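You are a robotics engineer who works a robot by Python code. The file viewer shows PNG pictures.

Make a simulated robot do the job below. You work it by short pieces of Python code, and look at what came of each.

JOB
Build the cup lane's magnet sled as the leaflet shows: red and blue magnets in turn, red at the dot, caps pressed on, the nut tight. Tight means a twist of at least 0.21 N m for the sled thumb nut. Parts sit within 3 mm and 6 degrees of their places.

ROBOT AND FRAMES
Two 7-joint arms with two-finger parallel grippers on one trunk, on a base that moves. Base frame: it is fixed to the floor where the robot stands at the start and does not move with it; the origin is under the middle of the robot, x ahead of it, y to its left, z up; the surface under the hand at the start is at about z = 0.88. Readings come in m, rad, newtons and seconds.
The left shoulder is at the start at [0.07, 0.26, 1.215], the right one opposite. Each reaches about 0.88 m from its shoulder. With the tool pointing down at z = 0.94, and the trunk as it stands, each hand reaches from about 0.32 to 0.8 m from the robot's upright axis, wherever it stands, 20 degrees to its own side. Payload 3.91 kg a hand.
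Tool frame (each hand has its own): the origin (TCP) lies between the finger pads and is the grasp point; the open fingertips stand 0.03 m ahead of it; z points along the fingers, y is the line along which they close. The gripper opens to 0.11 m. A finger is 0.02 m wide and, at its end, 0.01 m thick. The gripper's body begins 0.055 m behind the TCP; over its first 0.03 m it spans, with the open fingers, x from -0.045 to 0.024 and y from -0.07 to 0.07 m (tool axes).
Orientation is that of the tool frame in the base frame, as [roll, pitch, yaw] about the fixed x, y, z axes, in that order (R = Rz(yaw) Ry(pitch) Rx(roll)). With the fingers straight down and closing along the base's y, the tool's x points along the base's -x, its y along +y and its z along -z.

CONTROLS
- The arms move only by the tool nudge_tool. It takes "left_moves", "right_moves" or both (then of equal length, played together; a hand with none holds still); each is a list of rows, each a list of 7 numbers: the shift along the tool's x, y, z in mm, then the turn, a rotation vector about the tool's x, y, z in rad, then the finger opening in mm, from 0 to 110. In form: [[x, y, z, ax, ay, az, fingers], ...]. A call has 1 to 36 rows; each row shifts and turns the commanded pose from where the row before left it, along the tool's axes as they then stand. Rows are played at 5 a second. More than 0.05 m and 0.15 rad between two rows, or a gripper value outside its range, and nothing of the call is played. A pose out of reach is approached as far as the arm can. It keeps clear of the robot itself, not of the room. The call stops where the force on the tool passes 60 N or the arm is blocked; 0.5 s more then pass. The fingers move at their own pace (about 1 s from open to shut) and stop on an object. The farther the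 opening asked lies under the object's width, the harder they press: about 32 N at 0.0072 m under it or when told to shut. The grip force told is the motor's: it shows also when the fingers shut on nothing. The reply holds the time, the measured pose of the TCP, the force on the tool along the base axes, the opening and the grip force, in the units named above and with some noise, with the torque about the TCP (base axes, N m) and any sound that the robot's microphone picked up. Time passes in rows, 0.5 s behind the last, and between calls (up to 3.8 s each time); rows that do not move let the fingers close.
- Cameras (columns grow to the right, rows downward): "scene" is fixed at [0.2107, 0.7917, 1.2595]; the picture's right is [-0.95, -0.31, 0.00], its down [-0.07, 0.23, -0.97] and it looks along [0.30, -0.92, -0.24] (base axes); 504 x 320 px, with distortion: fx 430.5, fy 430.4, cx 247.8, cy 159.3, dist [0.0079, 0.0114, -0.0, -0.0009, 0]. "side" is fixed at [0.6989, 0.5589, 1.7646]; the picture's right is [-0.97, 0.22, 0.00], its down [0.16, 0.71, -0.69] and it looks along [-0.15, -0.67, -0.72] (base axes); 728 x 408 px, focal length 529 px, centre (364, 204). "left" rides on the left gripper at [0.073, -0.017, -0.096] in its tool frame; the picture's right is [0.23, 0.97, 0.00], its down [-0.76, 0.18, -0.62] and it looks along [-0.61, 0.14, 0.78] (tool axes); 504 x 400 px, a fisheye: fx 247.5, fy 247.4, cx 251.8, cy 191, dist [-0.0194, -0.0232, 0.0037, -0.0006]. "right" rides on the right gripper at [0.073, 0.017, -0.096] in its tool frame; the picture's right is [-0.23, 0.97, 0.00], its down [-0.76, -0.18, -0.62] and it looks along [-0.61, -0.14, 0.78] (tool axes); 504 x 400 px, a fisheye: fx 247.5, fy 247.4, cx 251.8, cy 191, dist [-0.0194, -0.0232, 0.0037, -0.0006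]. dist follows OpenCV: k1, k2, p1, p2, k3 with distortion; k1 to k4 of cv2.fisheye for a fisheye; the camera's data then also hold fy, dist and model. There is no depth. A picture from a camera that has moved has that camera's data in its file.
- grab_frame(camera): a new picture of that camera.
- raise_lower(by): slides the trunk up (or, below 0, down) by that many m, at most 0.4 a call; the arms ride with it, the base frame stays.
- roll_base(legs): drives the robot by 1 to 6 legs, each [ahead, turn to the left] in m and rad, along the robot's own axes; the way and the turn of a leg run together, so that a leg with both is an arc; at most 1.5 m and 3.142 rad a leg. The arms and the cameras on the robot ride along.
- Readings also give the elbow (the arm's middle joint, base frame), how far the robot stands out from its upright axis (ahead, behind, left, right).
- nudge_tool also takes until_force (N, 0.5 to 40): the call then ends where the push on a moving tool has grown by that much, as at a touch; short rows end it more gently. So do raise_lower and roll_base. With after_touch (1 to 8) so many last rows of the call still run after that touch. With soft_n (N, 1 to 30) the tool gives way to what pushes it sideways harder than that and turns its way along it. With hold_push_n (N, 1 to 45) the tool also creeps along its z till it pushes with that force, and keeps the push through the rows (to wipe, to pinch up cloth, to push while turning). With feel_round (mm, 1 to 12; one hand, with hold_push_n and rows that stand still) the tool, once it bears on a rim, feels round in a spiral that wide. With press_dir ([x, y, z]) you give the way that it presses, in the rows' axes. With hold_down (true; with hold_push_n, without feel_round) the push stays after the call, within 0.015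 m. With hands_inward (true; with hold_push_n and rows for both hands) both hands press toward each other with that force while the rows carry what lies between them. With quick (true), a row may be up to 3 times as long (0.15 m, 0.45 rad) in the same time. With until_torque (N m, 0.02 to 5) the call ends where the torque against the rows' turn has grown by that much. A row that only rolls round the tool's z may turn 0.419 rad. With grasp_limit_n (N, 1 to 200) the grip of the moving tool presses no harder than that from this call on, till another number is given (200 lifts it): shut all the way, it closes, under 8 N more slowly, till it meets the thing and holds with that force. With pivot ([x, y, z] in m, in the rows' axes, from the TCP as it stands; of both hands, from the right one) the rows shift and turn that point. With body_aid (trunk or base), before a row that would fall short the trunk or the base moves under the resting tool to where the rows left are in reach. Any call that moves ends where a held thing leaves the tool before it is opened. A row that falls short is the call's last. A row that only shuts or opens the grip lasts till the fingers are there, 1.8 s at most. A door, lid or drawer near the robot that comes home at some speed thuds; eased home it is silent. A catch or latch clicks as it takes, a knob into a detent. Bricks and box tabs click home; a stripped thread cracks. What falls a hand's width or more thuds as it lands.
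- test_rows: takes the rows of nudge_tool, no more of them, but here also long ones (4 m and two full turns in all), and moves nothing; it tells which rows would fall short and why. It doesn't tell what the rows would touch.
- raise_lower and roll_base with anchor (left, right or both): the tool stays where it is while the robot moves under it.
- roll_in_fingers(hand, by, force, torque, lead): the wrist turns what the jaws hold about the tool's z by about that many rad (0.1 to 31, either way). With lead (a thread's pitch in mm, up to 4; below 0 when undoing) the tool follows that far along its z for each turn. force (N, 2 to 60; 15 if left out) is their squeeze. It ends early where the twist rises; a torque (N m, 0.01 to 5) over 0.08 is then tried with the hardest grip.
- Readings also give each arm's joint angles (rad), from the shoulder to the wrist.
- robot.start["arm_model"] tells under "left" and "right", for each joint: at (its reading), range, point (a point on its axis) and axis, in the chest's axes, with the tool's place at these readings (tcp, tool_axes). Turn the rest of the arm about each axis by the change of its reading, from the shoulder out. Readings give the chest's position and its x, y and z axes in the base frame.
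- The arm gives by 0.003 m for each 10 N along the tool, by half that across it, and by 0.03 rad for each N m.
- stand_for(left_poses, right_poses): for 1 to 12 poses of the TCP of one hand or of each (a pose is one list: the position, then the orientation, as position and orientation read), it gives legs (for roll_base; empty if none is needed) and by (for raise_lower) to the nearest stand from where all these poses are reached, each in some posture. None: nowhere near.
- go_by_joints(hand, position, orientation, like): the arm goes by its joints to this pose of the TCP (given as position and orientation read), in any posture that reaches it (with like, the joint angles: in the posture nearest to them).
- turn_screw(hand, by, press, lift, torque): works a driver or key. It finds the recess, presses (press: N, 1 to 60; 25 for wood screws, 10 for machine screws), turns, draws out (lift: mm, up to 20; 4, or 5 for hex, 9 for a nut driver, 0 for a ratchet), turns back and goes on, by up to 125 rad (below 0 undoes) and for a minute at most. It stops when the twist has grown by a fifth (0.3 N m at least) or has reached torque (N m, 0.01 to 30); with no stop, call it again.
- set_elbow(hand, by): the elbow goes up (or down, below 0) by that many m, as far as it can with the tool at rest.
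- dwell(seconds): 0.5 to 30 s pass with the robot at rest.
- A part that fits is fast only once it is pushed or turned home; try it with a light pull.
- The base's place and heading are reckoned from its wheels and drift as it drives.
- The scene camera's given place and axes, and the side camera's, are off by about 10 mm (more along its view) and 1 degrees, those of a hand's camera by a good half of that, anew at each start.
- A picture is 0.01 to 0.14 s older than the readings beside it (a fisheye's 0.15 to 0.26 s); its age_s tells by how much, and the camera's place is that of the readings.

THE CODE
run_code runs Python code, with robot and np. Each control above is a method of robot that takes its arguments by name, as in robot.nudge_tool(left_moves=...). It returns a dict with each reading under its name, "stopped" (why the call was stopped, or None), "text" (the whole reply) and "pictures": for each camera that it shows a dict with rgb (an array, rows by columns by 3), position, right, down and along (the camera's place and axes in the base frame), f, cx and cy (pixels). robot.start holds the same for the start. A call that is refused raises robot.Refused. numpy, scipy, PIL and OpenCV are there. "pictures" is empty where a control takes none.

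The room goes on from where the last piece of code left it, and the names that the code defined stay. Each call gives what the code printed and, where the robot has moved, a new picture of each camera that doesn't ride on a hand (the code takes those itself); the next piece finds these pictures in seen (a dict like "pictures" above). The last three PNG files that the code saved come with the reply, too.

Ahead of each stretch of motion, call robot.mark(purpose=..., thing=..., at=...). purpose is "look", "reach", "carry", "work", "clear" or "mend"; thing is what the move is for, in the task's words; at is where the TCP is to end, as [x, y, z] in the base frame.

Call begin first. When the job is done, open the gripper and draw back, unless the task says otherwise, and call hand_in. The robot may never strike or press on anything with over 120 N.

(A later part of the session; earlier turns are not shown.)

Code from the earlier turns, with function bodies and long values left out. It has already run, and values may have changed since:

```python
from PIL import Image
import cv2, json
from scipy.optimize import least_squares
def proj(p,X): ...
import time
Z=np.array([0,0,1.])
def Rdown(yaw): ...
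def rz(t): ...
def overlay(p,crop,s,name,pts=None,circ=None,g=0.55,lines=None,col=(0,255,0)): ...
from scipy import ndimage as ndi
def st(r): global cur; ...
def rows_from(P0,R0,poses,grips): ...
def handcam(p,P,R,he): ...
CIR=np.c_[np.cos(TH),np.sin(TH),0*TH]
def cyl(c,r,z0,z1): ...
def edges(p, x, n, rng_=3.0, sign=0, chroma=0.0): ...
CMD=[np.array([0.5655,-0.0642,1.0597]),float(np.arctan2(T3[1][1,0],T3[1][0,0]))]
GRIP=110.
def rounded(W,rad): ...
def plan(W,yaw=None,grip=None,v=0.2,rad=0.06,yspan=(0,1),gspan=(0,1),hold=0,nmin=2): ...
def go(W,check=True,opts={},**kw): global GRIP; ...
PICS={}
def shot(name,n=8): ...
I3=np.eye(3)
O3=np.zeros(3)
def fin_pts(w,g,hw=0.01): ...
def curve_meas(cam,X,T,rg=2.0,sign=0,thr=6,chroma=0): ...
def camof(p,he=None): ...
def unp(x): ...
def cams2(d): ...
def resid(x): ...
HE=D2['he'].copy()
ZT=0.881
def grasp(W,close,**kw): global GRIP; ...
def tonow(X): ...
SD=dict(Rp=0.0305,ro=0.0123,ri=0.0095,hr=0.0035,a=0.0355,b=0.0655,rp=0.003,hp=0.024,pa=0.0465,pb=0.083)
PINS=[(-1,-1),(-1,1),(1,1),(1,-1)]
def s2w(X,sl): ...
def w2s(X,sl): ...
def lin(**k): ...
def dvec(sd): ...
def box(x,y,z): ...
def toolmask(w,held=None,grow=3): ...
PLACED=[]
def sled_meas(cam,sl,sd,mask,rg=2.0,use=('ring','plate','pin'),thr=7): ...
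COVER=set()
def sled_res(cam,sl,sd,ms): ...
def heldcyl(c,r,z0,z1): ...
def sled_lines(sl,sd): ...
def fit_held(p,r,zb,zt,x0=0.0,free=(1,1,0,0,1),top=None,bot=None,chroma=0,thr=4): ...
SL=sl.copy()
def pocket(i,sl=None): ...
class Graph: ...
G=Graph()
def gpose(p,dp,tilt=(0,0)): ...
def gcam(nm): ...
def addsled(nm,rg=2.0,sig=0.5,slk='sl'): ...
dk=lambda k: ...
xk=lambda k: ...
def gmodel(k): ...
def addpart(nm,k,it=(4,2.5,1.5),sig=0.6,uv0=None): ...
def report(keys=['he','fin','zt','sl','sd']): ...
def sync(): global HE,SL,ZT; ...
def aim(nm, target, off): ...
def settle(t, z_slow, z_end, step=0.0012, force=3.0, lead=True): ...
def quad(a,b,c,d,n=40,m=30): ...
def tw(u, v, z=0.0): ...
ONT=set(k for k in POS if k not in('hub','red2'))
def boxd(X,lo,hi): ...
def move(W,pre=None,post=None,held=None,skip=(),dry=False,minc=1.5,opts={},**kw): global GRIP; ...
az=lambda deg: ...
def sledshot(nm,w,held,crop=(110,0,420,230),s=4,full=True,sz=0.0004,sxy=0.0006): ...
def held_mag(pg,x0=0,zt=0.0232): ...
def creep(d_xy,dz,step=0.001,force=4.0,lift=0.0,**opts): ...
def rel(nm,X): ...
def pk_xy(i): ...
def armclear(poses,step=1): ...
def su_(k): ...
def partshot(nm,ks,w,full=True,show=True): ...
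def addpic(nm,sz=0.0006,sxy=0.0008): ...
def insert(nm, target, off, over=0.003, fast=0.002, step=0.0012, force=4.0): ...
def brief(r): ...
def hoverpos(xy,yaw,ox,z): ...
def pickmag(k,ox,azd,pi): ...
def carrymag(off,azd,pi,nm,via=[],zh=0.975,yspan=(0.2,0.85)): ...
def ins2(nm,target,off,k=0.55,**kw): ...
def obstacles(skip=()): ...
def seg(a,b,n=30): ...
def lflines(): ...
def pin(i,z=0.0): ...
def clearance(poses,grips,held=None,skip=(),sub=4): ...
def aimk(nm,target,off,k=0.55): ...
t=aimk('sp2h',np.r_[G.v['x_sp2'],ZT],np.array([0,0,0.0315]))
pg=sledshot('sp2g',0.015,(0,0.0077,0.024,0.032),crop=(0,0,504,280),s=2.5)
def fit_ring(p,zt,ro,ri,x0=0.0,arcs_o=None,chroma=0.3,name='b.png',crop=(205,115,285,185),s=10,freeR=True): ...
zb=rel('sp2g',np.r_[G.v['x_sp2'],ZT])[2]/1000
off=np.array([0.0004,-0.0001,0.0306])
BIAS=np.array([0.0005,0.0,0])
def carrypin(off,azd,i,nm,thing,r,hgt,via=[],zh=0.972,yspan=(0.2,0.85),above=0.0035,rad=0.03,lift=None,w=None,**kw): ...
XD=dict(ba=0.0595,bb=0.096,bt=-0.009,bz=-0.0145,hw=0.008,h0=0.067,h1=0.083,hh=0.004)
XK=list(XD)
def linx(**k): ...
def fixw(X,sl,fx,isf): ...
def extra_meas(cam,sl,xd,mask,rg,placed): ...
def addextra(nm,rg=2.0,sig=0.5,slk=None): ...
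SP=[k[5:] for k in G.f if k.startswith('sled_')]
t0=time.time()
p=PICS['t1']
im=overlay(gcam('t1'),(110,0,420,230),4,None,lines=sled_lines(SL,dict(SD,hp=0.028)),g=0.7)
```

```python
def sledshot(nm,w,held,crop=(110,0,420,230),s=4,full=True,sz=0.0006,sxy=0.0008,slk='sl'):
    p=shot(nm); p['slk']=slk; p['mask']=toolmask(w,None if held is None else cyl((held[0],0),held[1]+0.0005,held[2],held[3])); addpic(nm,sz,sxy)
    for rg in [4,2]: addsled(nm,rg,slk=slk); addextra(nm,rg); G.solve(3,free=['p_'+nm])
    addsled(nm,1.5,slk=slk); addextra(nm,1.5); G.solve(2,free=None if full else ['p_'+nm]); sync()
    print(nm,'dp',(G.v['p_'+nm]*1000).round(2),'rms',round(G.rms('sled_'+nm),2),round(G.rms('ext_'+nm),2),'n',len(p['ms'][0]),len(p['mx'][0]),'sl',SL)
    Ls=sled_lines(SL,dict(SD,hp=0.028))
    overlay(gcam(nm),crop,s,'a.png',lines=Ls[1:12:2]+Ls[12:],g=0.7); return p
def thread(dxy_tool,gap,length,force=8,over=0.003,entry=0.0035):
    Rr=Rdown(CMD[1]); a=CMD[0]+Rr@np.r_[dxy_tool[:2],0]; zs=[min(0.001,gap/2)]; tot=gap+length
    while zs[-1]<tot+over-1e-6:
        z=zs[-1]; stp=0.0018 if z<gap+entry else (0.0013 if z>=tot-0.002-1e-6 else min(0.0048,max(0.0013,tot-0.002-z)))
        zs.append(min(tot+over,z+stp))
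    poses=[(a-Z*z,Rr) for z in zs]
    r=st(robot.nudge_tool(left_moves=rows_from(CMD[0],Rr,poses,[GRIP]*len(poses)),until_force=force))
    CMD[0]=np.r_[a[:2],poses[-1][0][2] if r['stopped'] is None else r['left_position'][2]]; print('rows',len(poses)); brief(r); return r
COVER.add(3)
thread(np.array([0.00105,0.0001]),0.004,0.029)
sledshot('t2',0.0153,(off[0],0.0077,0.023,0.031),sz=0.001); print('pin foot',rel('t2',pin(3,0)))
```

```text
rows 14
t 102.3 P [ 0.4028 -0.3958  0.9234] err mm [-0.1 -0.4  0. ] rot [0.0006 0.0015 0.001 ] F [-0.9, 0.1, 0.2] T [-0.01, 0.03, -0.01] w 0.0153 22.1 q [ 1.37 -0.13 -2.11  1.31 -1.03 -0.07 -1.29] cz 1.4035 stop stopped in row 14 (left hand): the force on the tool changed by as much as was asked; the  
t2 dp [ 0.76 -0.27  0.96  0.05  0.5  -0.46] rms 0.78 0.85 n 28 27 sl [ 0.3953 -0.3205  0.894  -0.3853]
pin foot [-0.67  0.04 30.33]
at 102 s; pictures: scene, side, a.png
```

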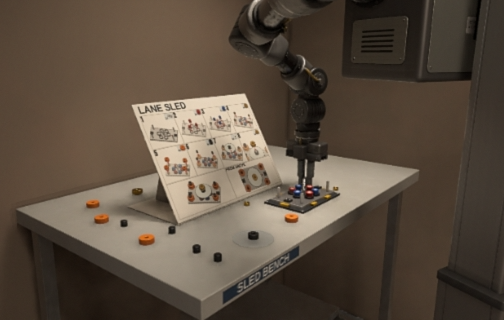

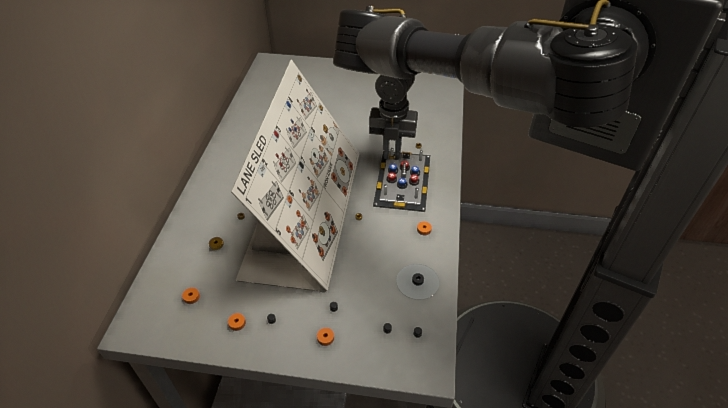

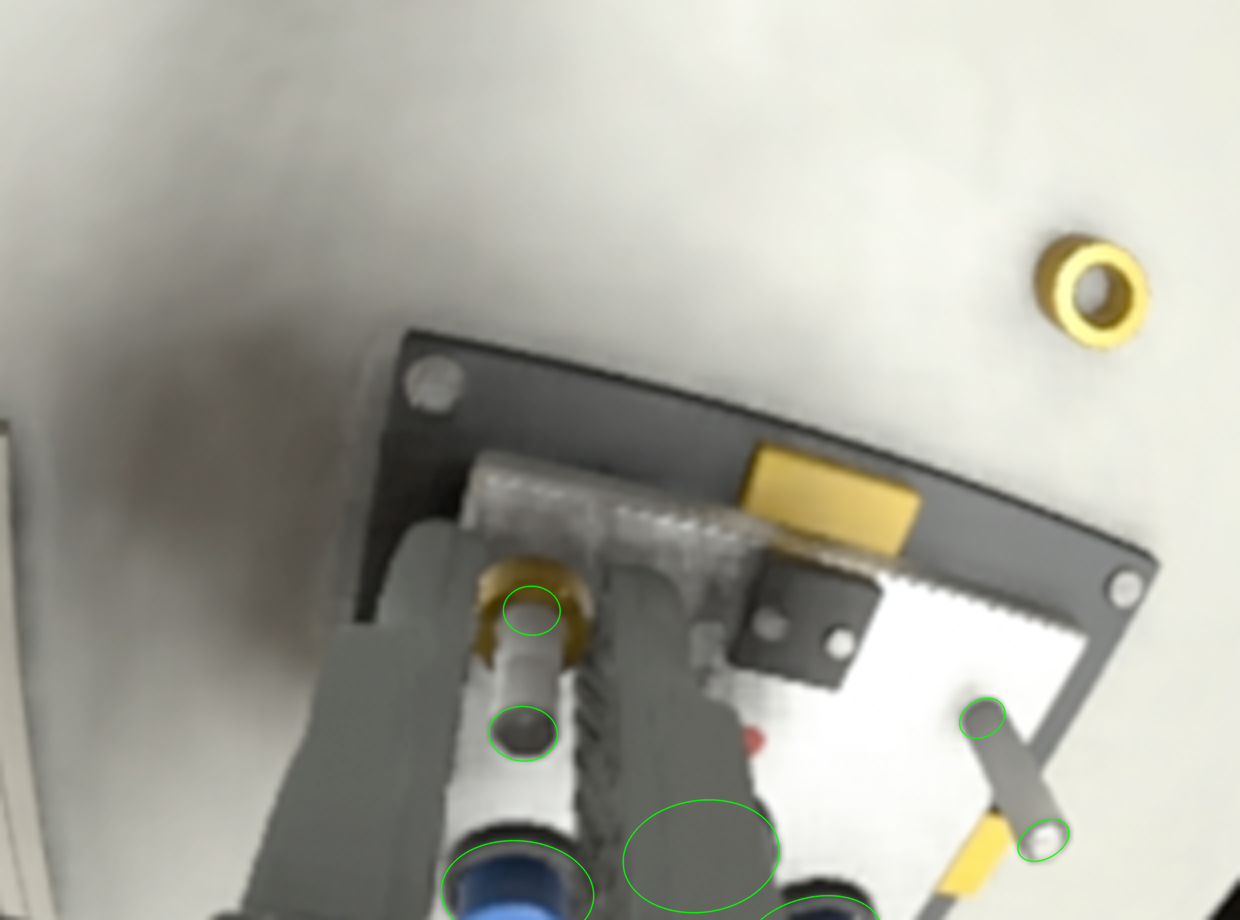

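```python
def pin_xy(i): return (PINS[i][0]*SD['a'],PINS[i][1]*SD['b'])
PLACED.append((*pin_xy(3),0.0077,0,0.0072)); CMD[0][2]+=0.0008; BIAS=np.array([0.0007,-0.0003,0])
h=hoverpos(G.v['x_sp1'],az(-90),0,0.928)
robot.mark(purpose='reach',thing='brass spacer',at=[*h[:2].round(4).tolist(),0.911])
move([np.r_[CMD[0][:2],0.965],np.r_[h[:2],0.96],h],pre=25,rad=0.02,hold=1,minc=1)
def spshot(k,sled=True):
    nm=k+'h'
    if sled: sledshot(nm,0.025,None,crop=(0,0,504,280),s=2.5)
    else: p=shot(nm); p['mask']=toolmask(0.025); addpic(nm)
    addpart(nm,k,it=(4,2,1.5)); G.solve(2); sync(); print(round(G.rms('part_%s_%s'%(nm,k)),2),'rel',rel(nm,np.r_[G.v['x_'+k],ZT]),G.v['p_'+nm]*1000)
    overlay(gcam(nm),(200,100,300,180),8,'b.png',lines=np.split(gmodel(k),2),g=0.7)
spshot('sp1')
```

```text
rows 9 clear {'pins/tip': 4.4, 'placed/tip': 4.8, 'parts/tip': 12.3} 
t 104.9 P [ 0.3187 -0.432   0.9275] err mm [-0.2  1.5 -0.5] rot [0.0006 0.0015 0.001 ] F [-0.5, 0.0, 0.1] T [0.0, 0.01, 0.0] w 0.0251 0.1 q [ 1.3  -0.33 -2.05  1.14 -1.12 -0.08 -1.25] cz 1.4063 stop  
sp1h dp [ 1.31  1.26 -0.77  0.19  0.05 -0.13] rms 0.66 0.59 n 23 13 sl [ 0.3953 -0.3205  0.894  -0.3853]
1.3 rel [ 1.16 -0.21 47.68] [ 1.1338  0.8556 -0.5811  0.3802  0.1552 -0.1762]
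at 105 s; pictures: scene, side, a.png, b.png
```

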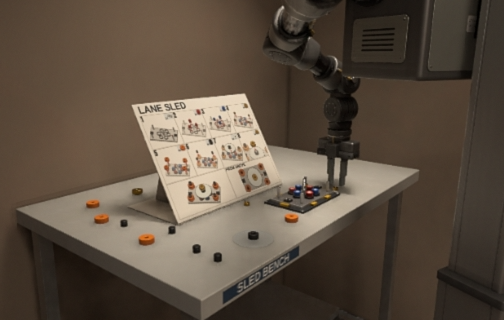

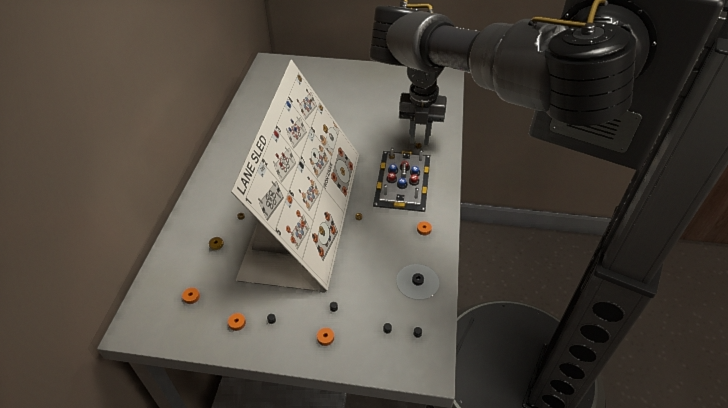

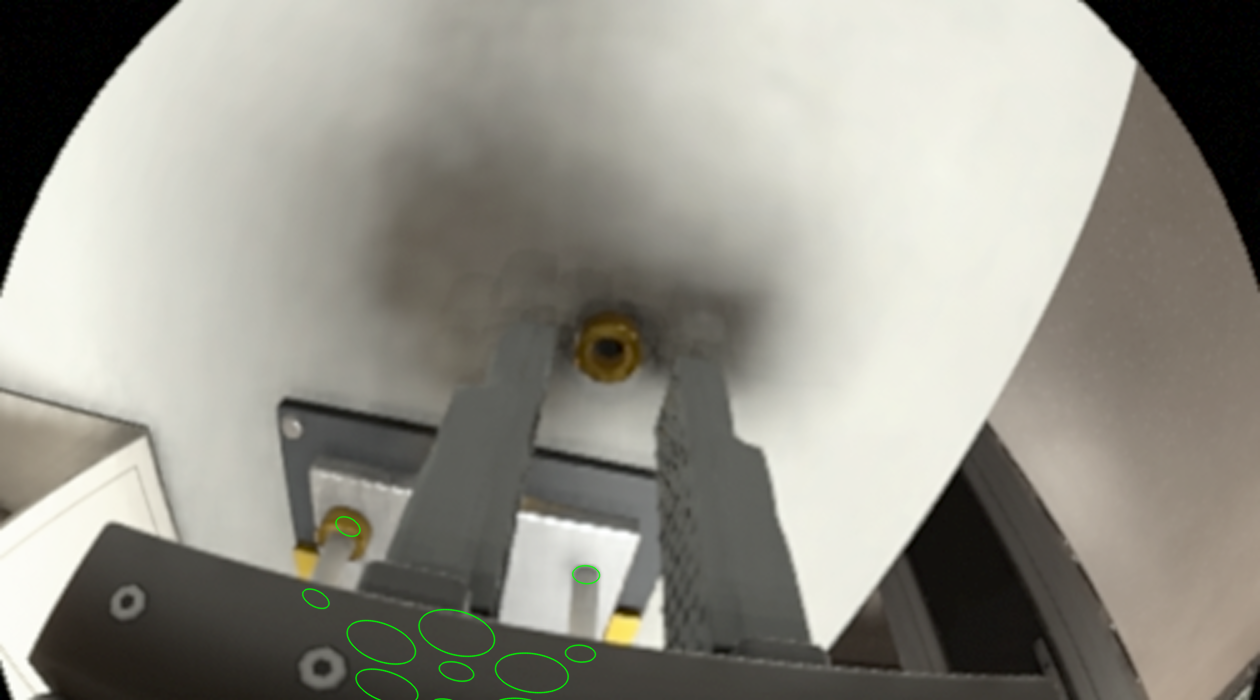

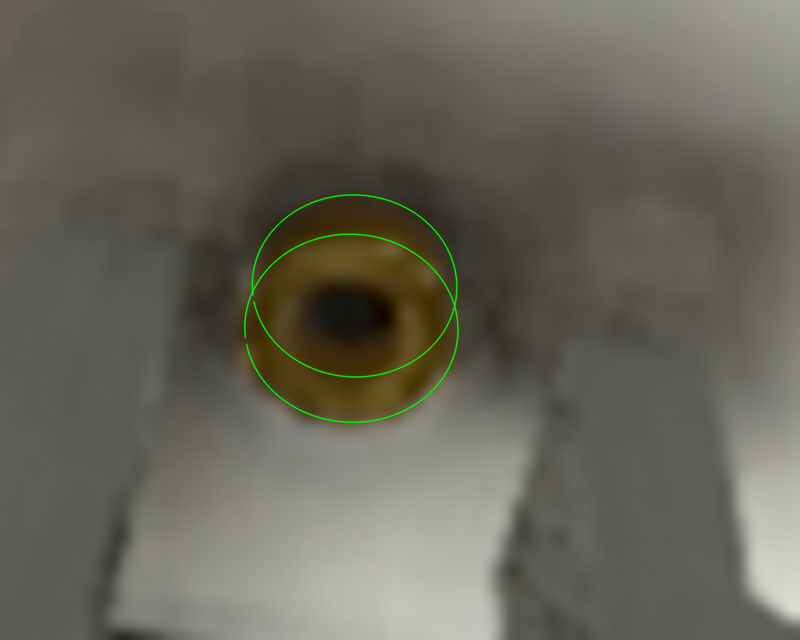

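```python
def picksp(k,sled=True):
    t=aimk(k+'h',np.r_[G.v['x_'+k],ZT],np.array([0,0,0.0316])); print('corr',(t-CMD[0])*1000)
    move([t],post=9,v=0.04,skip=[k]); ONT.discard(k); nm=k+'g'
    if sled: pg=sledshot(nm,0.015,(0,0.0077,0.024,0.032),crop=(0,0,504,280),s=2.5)
    else:
        pg=shot(nm); pg['mask']=toolmask(0.015); addpic(nm); G.v['p_'+nm][:3]=0.5*(G.v['p_'+nm][:3]+G.v['p_'+k+'h'][:3])
    e=rel(nm,np.r_[G.v['x_'+k],ZT])/1000; print('by model',e*1000)
    v=fit_ring(pg,e[2]-0.0072,0.0077,0.0045,freeR=False)
    return np.array([0.7*v[0]+0.3*e[0],-0.0001,e[2]])
off=picksp('sp1')
carrypin(off,-90,0,'t3','brass spacer',0.0077,0.0072,zh=0.968,rad=0.02)
```

```text
corr [ -0.005   -0.4874 -16.0771]
rows 5 clear {} 
t 106.7 P [ 0.3194 -0.4318  0.9113] err mm [ 0.5  2.2 -0.6] rot [0.0006 0.0015 0.001 ] F [-0.4, 1.0, 0.5] T [0.01, 0.02, -0.02] w 0.0149 22.0 q [ 1.25 -0.33 -2.02  1.09 -1.14 -0.12 -1.31] cz 1.4031 stop  
sp1g dp [ 0.88  1.23 -0.22  0.16  0.13 -0.12] rms 0.49 0.3 n 10 9 sl [ 0.3953 -0.3205  0.8939 -0.3853]
by model [ 0.9  -0.48 31.93]
ring [ 0.37 -0.06  7.7   4.02] rms 0.31 52
rows 8 clear {'pins/tip': 7.3, 'pins/held': 4.5} 
t 108.5 P [ 0.3358 -0.3658  0.9577] err mm [-0.9  1.4 -0.7] rot [0.0025 0.0007 0.0011] F [0.0, 0.4, -0.2] T [0.02, 0.0, 0.01] w 0.0148 22.0 q [ 1.33 -0.14 -1.93  1.55 -1.24 -0.23 -1.08] cz 1.4031 stop  
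t3 dp [-0.03  0.75  0.93 -0.12 -0.17  0.15] rms 0.79 1.12 n 54 40 sl [ 0.3953 -0.3205  0.8939 -0.3854]
pin top [ 1.34 -1.18 36.43] part [ 0.5324 -0.1    31.93  ]
at 108 s; pictures: scene, side, b.png, a.png
```

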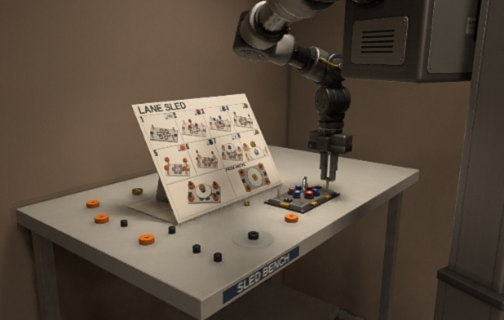

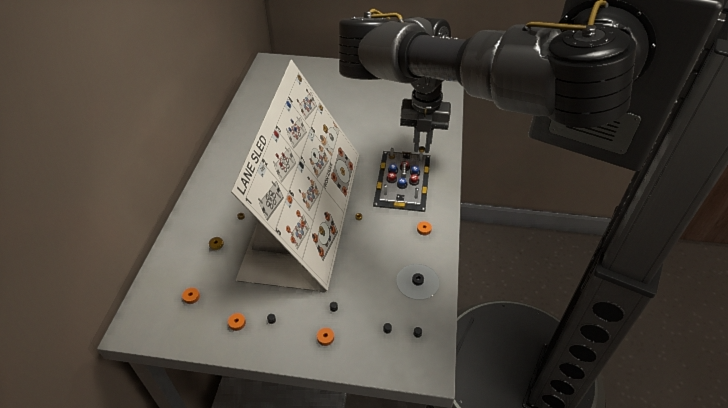

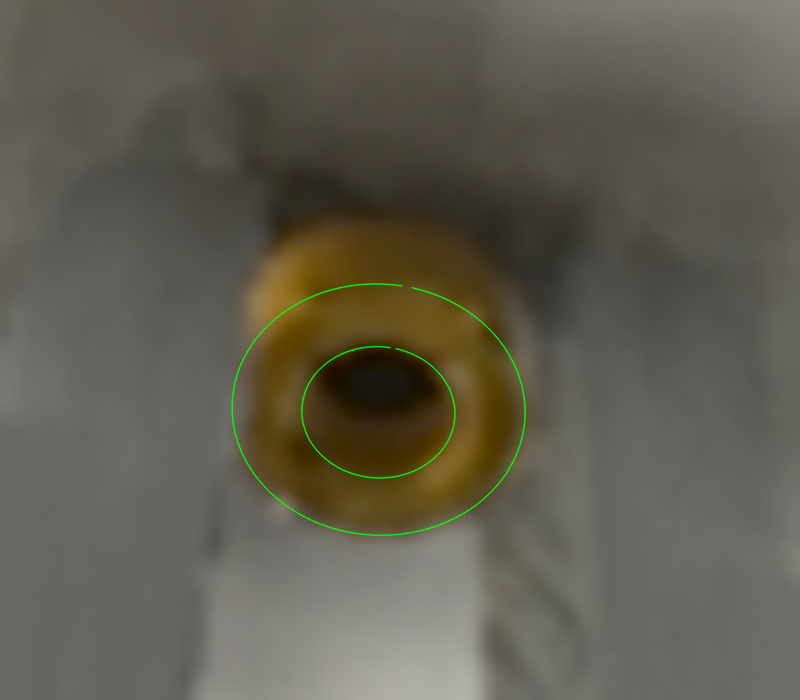

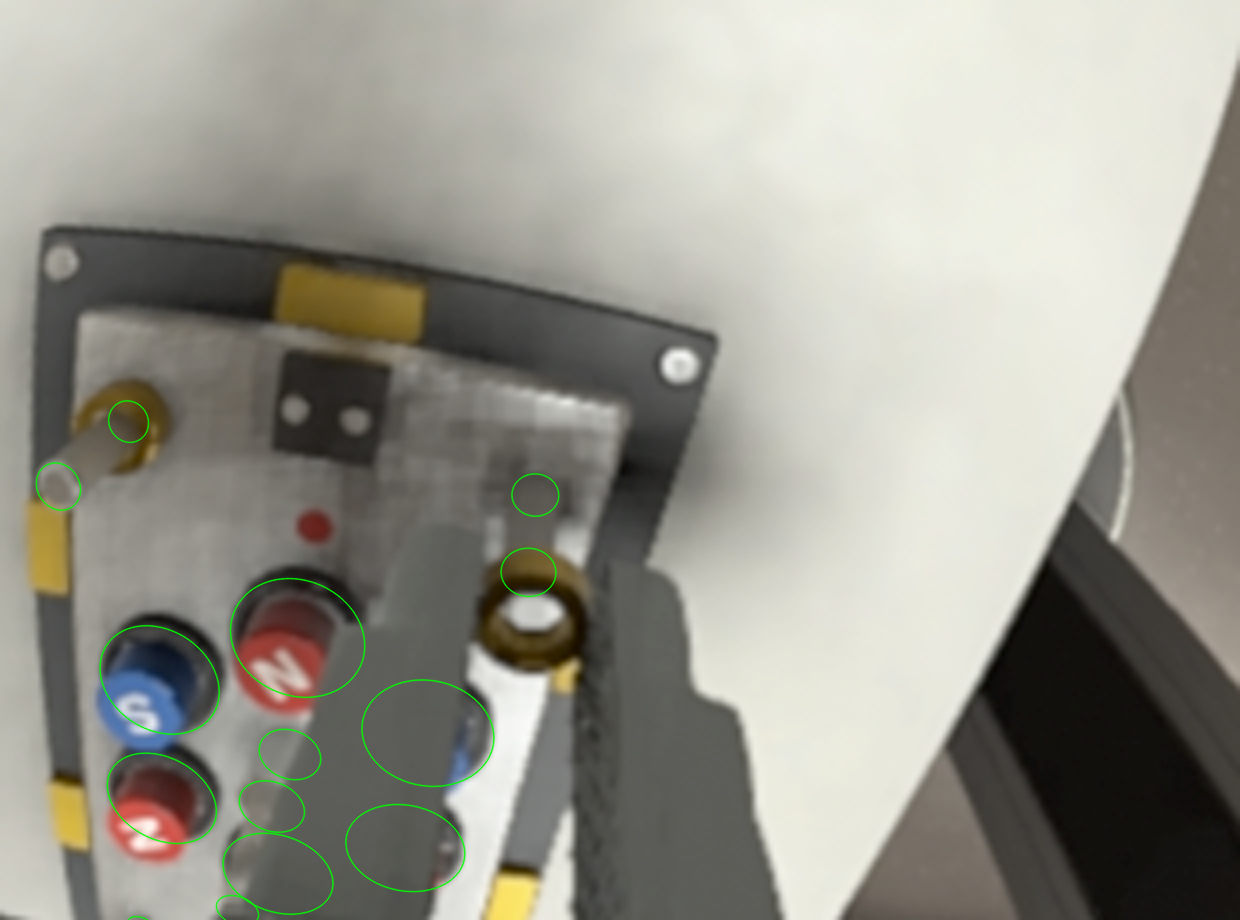

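```python
def local(nm,show=True):
    # fit the camera to the sled alone, and to the fixture alone
    p=PICS[nm]; slk=p.get('slk','sl'); ms=p['ms']; mx=p['mx']; sl=G.v[slk]; dp0=G.v['p_'+nm]
    def rs(dp): 
        c=handcam(p,*gpose(p,dp),HE); a=((proj(c,s2w(ms[0]@G.v['sd'],sl))-ms[1])*ms[2]).sum(1); b=((proj(c,fixw(mx[0]@G.v['xd'],sl,G.v['fx'],mx[3]))-mx[1])*mx[2]).sum(1); return a,b
    out=[]
    for which in (0,1):
        def f(x):
            a,b=rs(dp0+np.r_[x[:2],0,0,0,x[2]]); return np.r_[(np.r_[a,b[~mx[3]]] if which==0 else b[mx[3]])/0.4,x/[0.003,0.003,0.01]]
        s_=least_squares(f,np.zeros(3),loss='cauchy',x_scale=0.001); out.append((s_.x*1000).round(2))
    a,b=rs(dp0); print(nm,'sled-only',out[0],'fixture-only',out[1], {str(t):round(float(np.median(a[ms[3]==t])),2) for t in sorted(set(ms[3]))} if show else '')
for nm in ['s16','sp2h','t1','t2','t3']: local(nm)
p=PICS['t3']; im=overlay(gcam('t3'),(110,40,330,230),6,None,lines=sled_lines(SL,dict(SD,hp=0.028))[12:20],g=0.7)
for e in np.r_[p['ms'][1],p['mx'][1]]: cv2.circle(im,tuple(np.round((e-[110,40]+0.5)*6-0.5).astype(int).tolist()),2,(255,0,0),-1)
Image.fromarray(im).save('a.png')
```

```text
s16 sled-only [ 0.01 -0.07 -0.26] fixture-only [-0.03  0.18 -0.25] {'pin0': -0.02, 'pin2': 0.02, 'pin3': 0.11, 'pl': -0.41, 'ro1': 0.17, 'ro2': 0.22, 'ro4': 0.04, 'ro5': -0.03}
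sp2h sled-only [-0.06 -0.23 -2.09] fixture-only [-0.    0.02 -0.77] {'pin0': -0.04, 'pin3': 0.11, 'pl': -0.03, 'ro0': 0.23, 'ro1': 0.26, 'ro4': 0.24, 'ro5': 0.22}
t1 sled-only [0.02 0.1  1.4 ] fixture-only [ 0.   -0.03  0.33] {'pin0': 0.21, 'pin3': -0.23, 'pl': -0.06, 'ro1': 0.2, 'ro3': 0.14, 'ro5': 0.31}
t2 sled-only [ 0.07  0.11 -0.76] fixture-only [-0.2  -0.12  0.14] {'pin0': 0.03, 'pl': 0.45, 'ro1': 0.11}
t3 sled-only [0.14 0.1  0.35] fixture-only [-0.33 -0.25 -1.75] {'pin0': -0.39, 'pl': 0.38, 'ro0': -0.1, 'ro1': -0.08, 'ro2': 0.18, 'ro5': 0.51}
at 108 s; pictures: a.png
```

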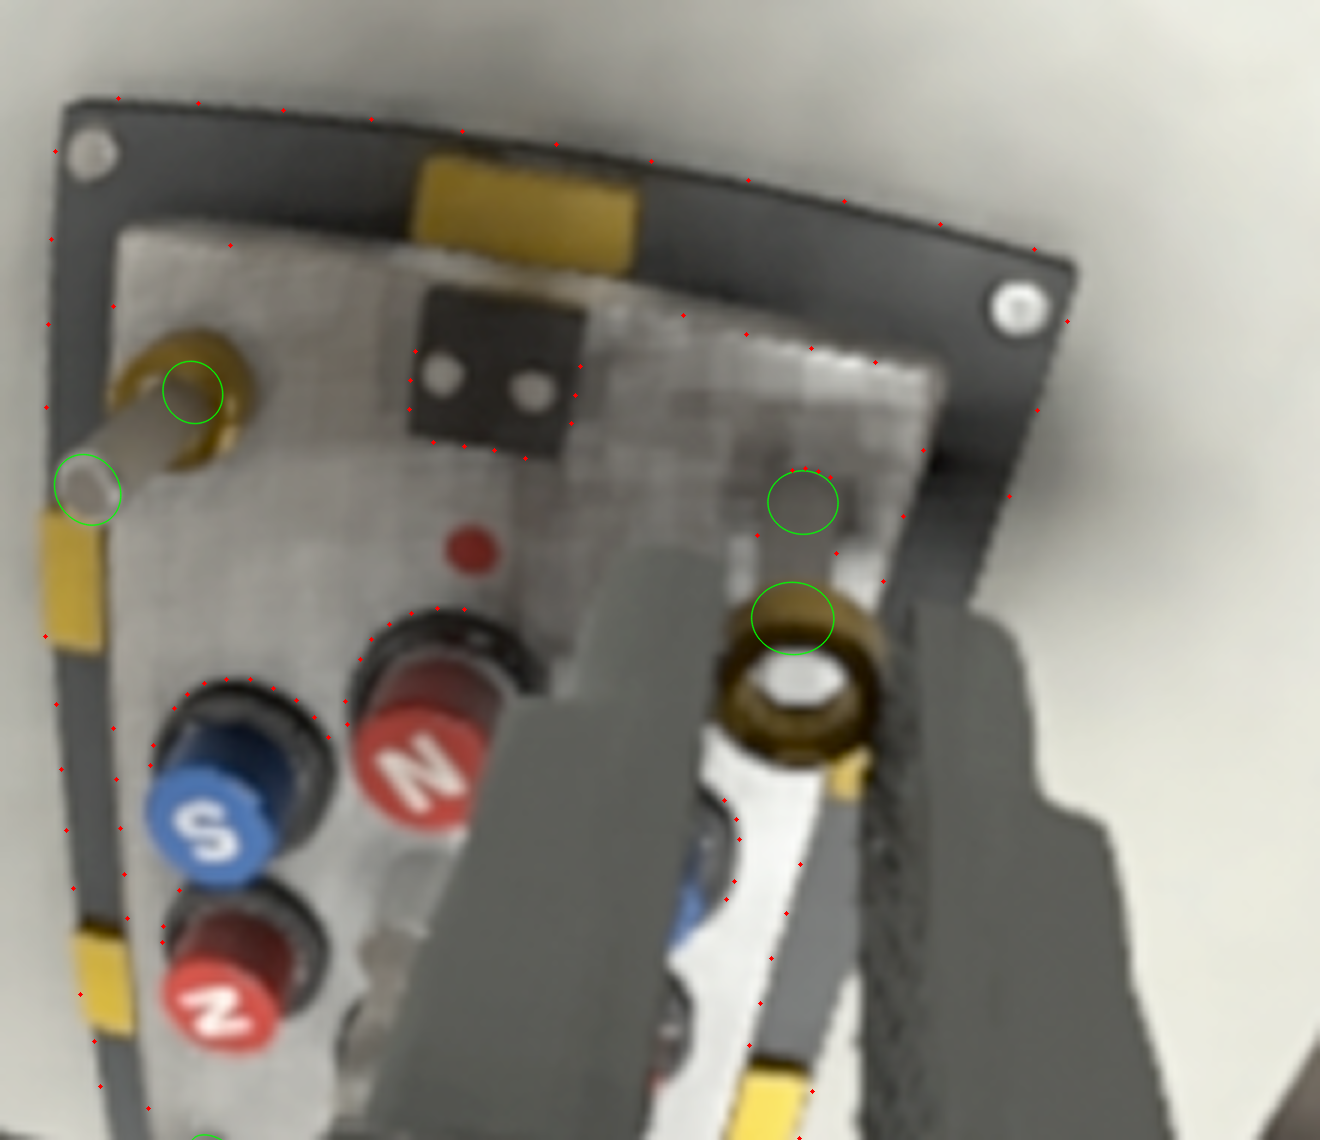

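```python
def corr(nm,X,off,k=0.6):
    d=rel(nm,X)/1000-off; res=G.v['p_'+nm][:3]-BIAS; res[2]=0; return d+k*(Rdown(CMD[1]).T@res)
d=corr('t3',pin(0,0.029),off); print(d*1000); COVER.add(0)
thread(d,d[2],0.029)
sledshot('t4',0.015,(off[0],0.0077,0.024,0.032),sz=0.001); print('pin foot',rel('t4',pin(0,0)),off*1000); local('t4',False)
```

```text
[ 0.3882 -0.4369  4.5   ]
rows 14
t 111.9 P [ 0.337  -0.3674  0.9253] err mm [0.1 0.4 0. ] rot [0.0025 0.0007 0.0011] F [0.6, -0.5, -1.0] T [0.01, 0.02, -0.02] w 0.0148 21.8 q [ 1.27 -0.15 -1.97  1.46 -1.19 -0.26 -1.16] cz 1.403 stop stopped in row 14 (left hand): the force on the tool changed by as much as was asked; the  
t4 dp [ 0.84 -0.17  0.14 -0.62 -0.27 -0.27] rms 0.87 0.72 n 33 31 sl [ 0.3953 -0.3205  0.8939 -0.3854]
pin foot [ 0.44  0.42 31.57] [ 0.5324 -0.1    31.93  ]
t4 sled-only [-0.1   0.23 -2.1 ] fixture-only [ 0.34 -0.18 -0.36]
at 112 s; pictures: scene, side, a.png
```

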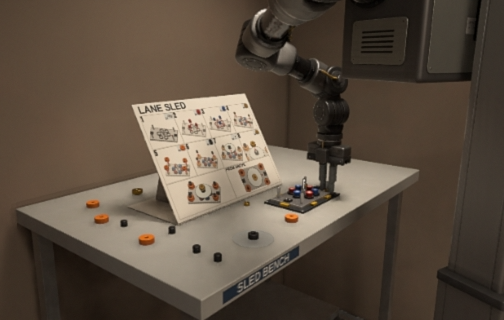

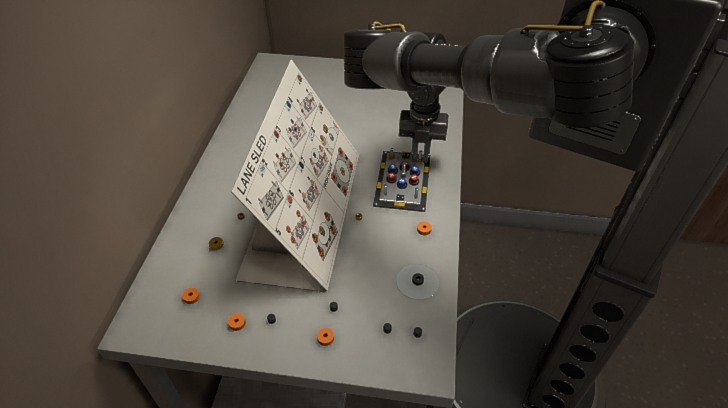

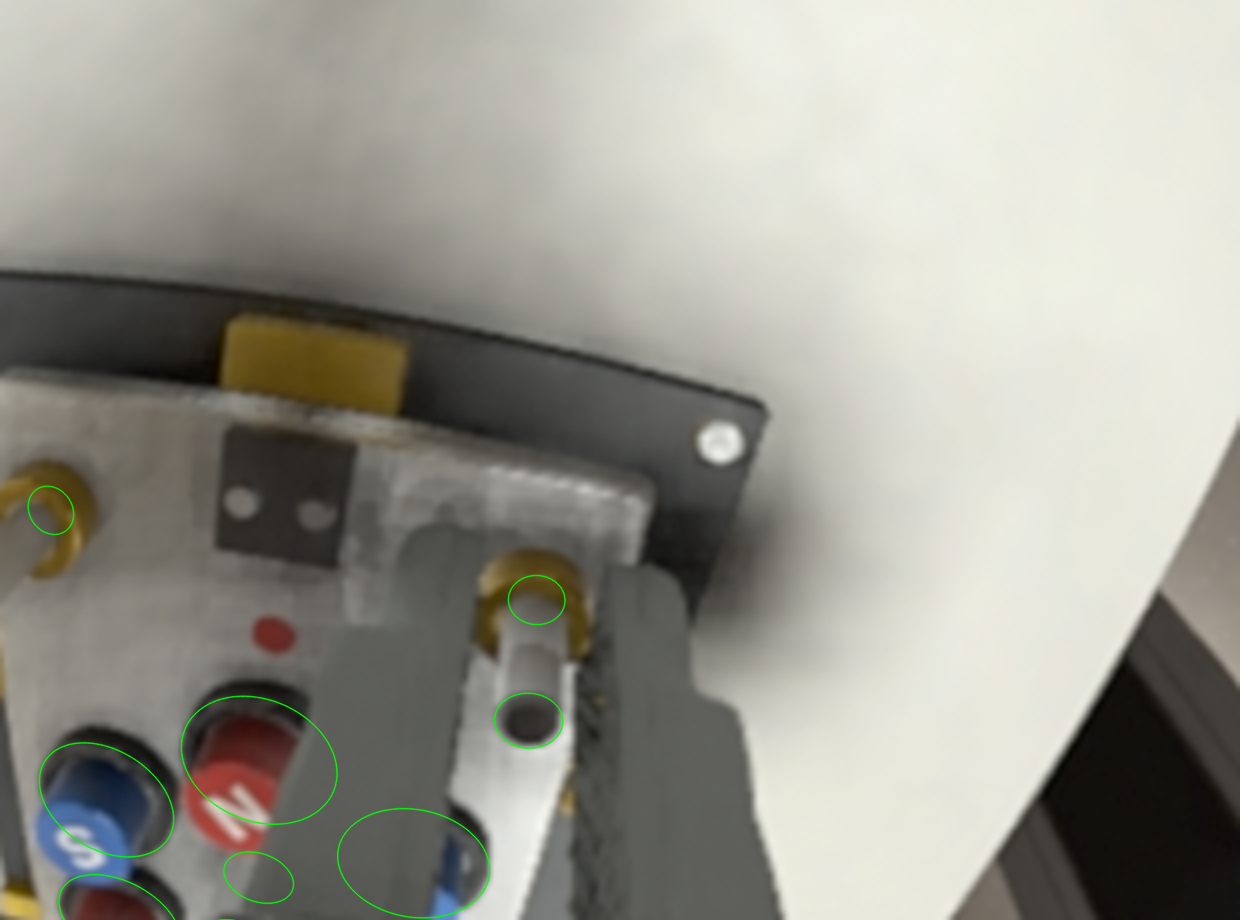

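```python
PLACED.append((*pin_xy(0),0.0077,0,0.0072)); BIAS=np.array([0.0008,-0.0002,0])
h=hoverpos(G.v['x_sp3'],az(-90),0,0.928)
robot.mark(purpose='reach',thing='brass spacer',at=[*h[:2].round(4).tolist(),0.911])
move([np.r_[CMD[0][:2],0.985],np.r_[h[:2],0.975],h],pre=25,rad=0.03,hold=1,minc=1)
spshot('sp3')
```

```text
rows 13 clear {'leaflet/tip': 14.1, 'leaflet/body': 27.0, 'stud/tip': 12.2, 'pins/tip': 8.1, 'placed/tip': 4.4, 'parts/tip': 12.1} 
t 115.1 P [ 0.5273 -0.226   0.9286] err mm [1.3 1.  0.6] rot [0.0006 0.0015 0.0011] F [0.4, -0.1, 0.8] T [-0.01, 0.03, 0.01] w 0.0249 0.0 q [ 1.35  0.44 -2.04  1.77 -1.06 -0.3  -1.47] cz 1.4039 stop  
sp3h dp [-0.19 -0.5   0.87 -0.01  0.12 -0.23] rms 0.63 0.43 n 65 30 sl [ 0.3953 -0.3205  0.8939 -0.3854]
0.59 rel [-0.34 -1.51 49.06] [-0.3676 -0.3643  0.8359  0.0395  0.0899 -0.0555]
at 115 s; pictures: scene, side, a.png, b.png
```

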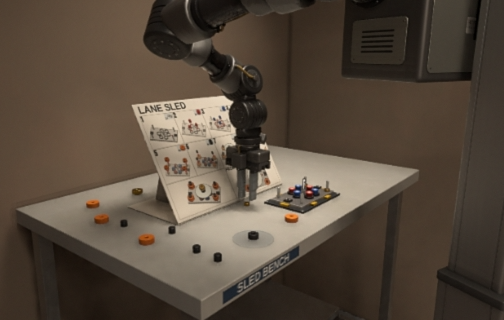

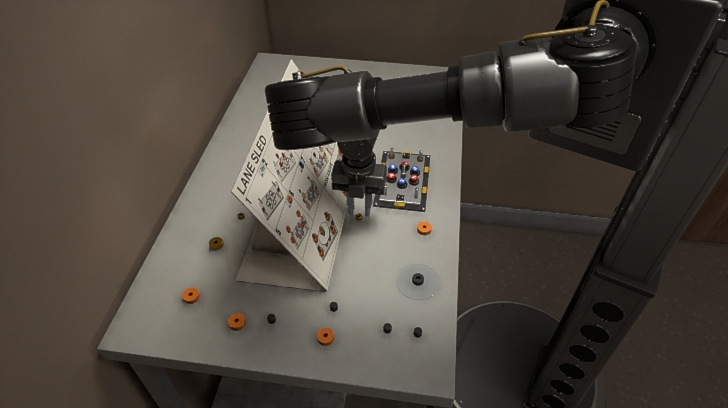

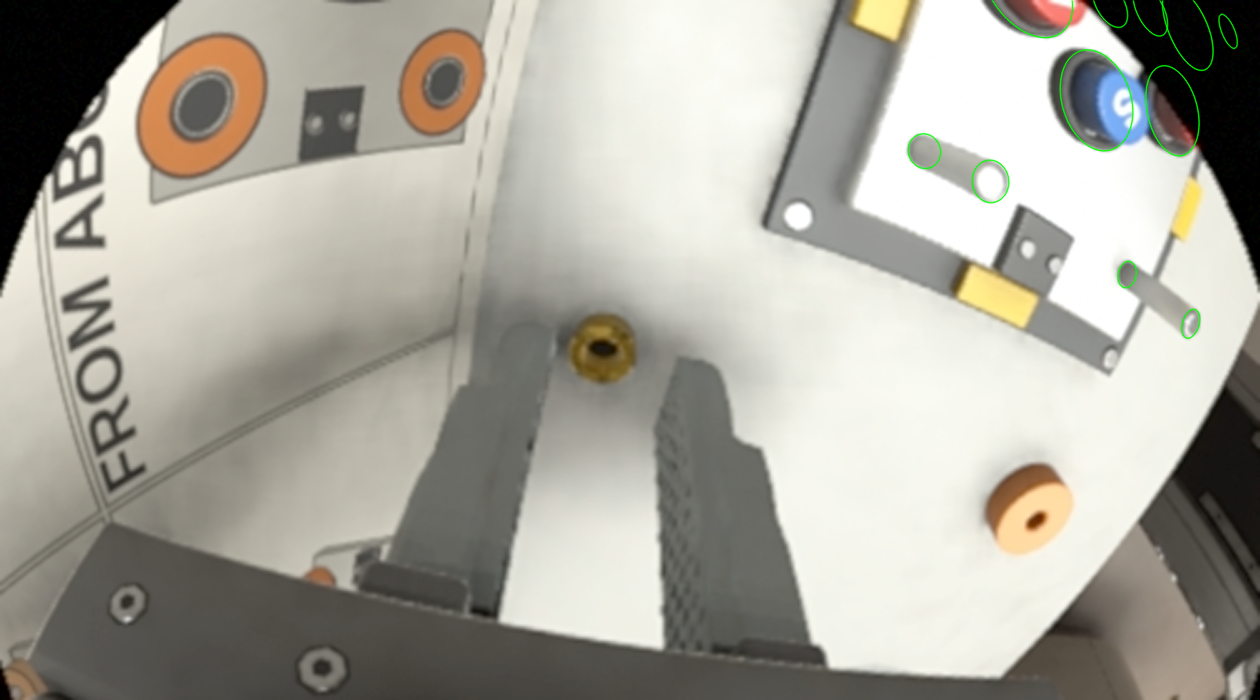

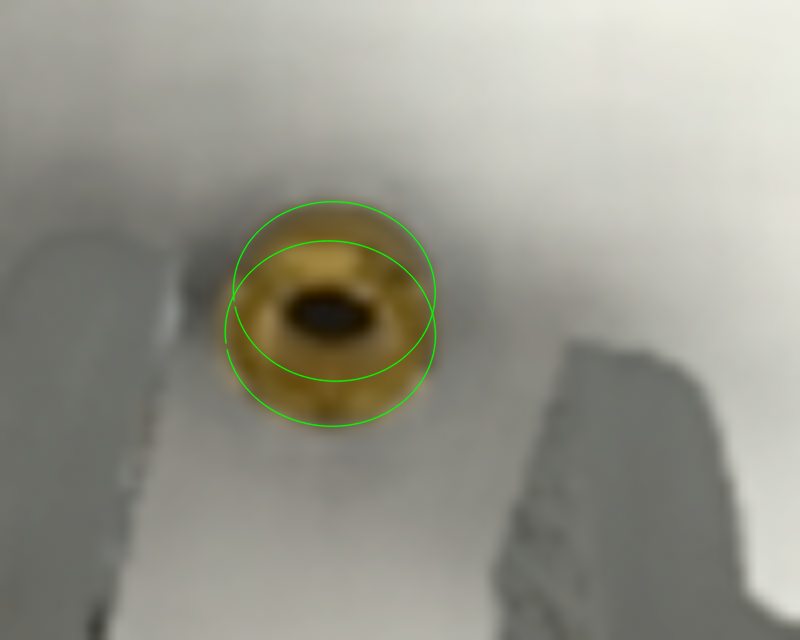

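```python
off=picksp('sp3')
carrypin(off,-90,1,'t5','brass spacer',0.0077,0.0072,zh=0.968,rad=0.025)
```

```text
corr [  0.8813  -0.3063 -17.4584]
rows 5 clear {'leaflet/tip': 8.4, 'leaflet/body': 17.4} 
t 117.2 P [ 0.5281 -0.2273  0.912 ] err mm [1.2 0.  1.5] rot [ 0.0025  0.0007 -0.0009] F [-0.2, 0.2, -0.1] T [0.01, 0.03, 0.01] w 0.0144 19.6 q [ 1.32  0.43 -2.05  1.72 -1.03 -0.31 -1.51] cz 1.4039 stop  
sp3g dp [ 0.06 -0.46  1.16 -0.05  0.15 -0.35] rms 0.65 0.6 n 60 26 sl [ 0.3953 -0.3205  0.8939 -0.3846]
by model [-0.23 -0.2  31.9 ]
ring [-0.33  0.28  7.69  5.09] rms 0.55 47
rows 9 clear {'leaflet/tip': 13.7, 'leaflet/body': 18.3, 'leaflet/held': 23.3, 'pins/tip': 7.1, 'pins/held': 4.5} 
t 119.3 P [ 0.3869 -0.2449  0.9589] err mm [1.2 1.  0.6] rot [ 0.0025  0.0007 -0.0016] F [0.8, -0.2, 0.0] T [0.02, 0.04, -0.01] w 0.0144 20.2 q [ 1.34  0.15 -2.    1.99 -1.23 -0.39 -0.95] cz 1.4037 stop  
t5 dp [ 0.06 -0.02  1.23 -0.28 -0.6  -0.32] rms 0.55 0.62 n 116 29 sl [ 0.3953 -0.3204  0.8939 -0.3847]
pin top [-0.28 -0.92 36.62] part [-0.2988 -0.1    31.9   ]
at 119 s; pictures: scene, side, b.png, a.png
```

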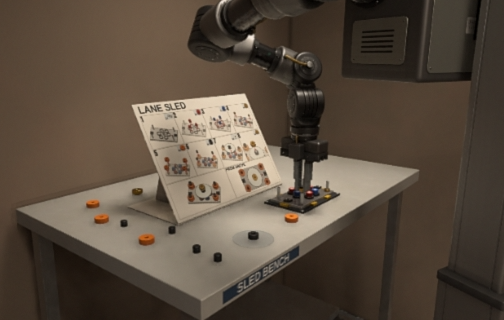

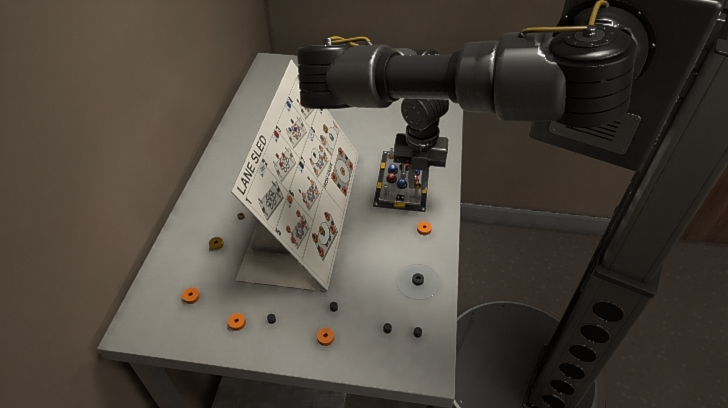

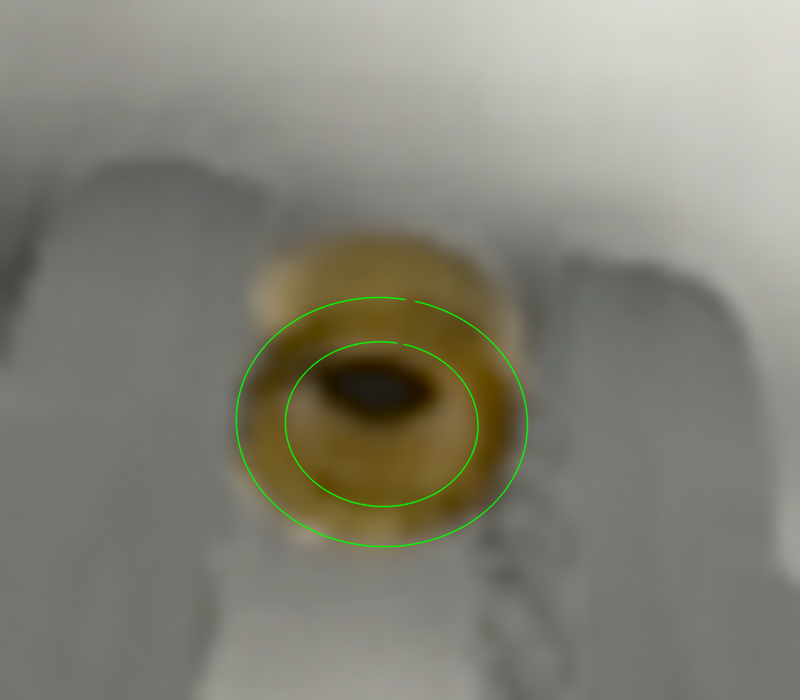

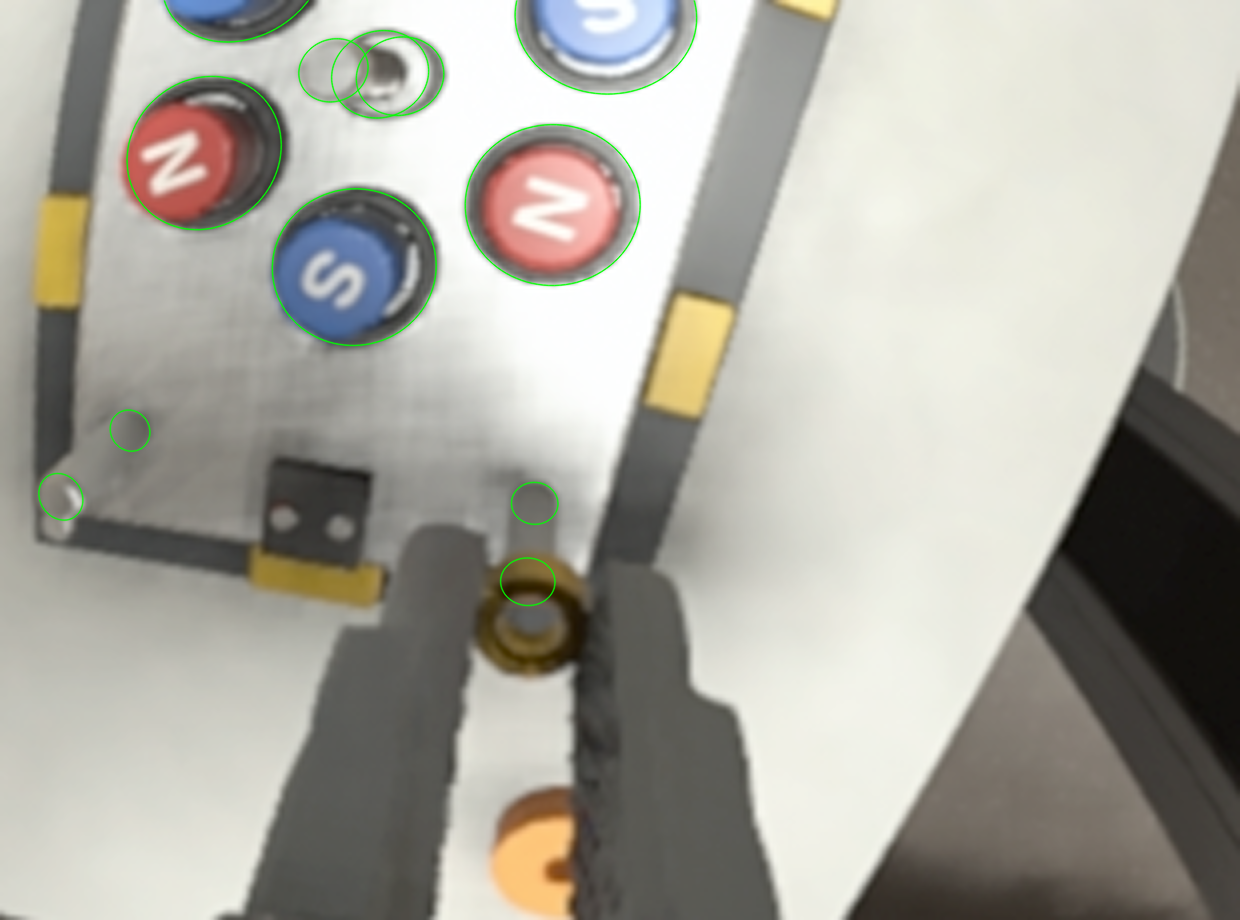

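```python
d=corr('t5',pin(1,0.029),off,k=0.5); print(d*1000); COVER.add(1)
thread(d,d[2],0.029)
sledshot('t6',0.015,(off[0],0.0077,0.024,0.032),sz=0.001); print('pin foot',rel('t6',pin(1,0)),off*1000); local('t6',False)
```

```text
[ 0.0726 -0.445   4.72  ]
rows 15
t 123.0 P [ 0.3874 -0.2462  0.9261] err mm [ 1.3 -0.1  0. ] rot [ 0.0025  0.0007 -0.0016] F [-0.3, 0.1, -0.4] T [0.01, 0.0, -0.04] w 0.0142 18.9 q [ 1.27  0.15 -2.03  1.9  -1.18 -0.44 -1.04] cz 1.4036 stop stopped in row 15 (left hand): the force on the tool changed by as much as was asked; the  
t6 dp [ 0.19 -0.31 -0.53  0.19 -0.86  0.27] rms 0.7 0.56 n 90 24 sl [ 0.3953 -0.3204  0.8939 -0.3848]
pin foot [-0.6  -0.24 31.66] [-0.2988 -0.1    31.9   ]
t6 sled-only [-0.04  0.    0.35] fixture-only [ 0.04 -0.02  0.45]
at 123 s; pictures: scene, side, a.png
```

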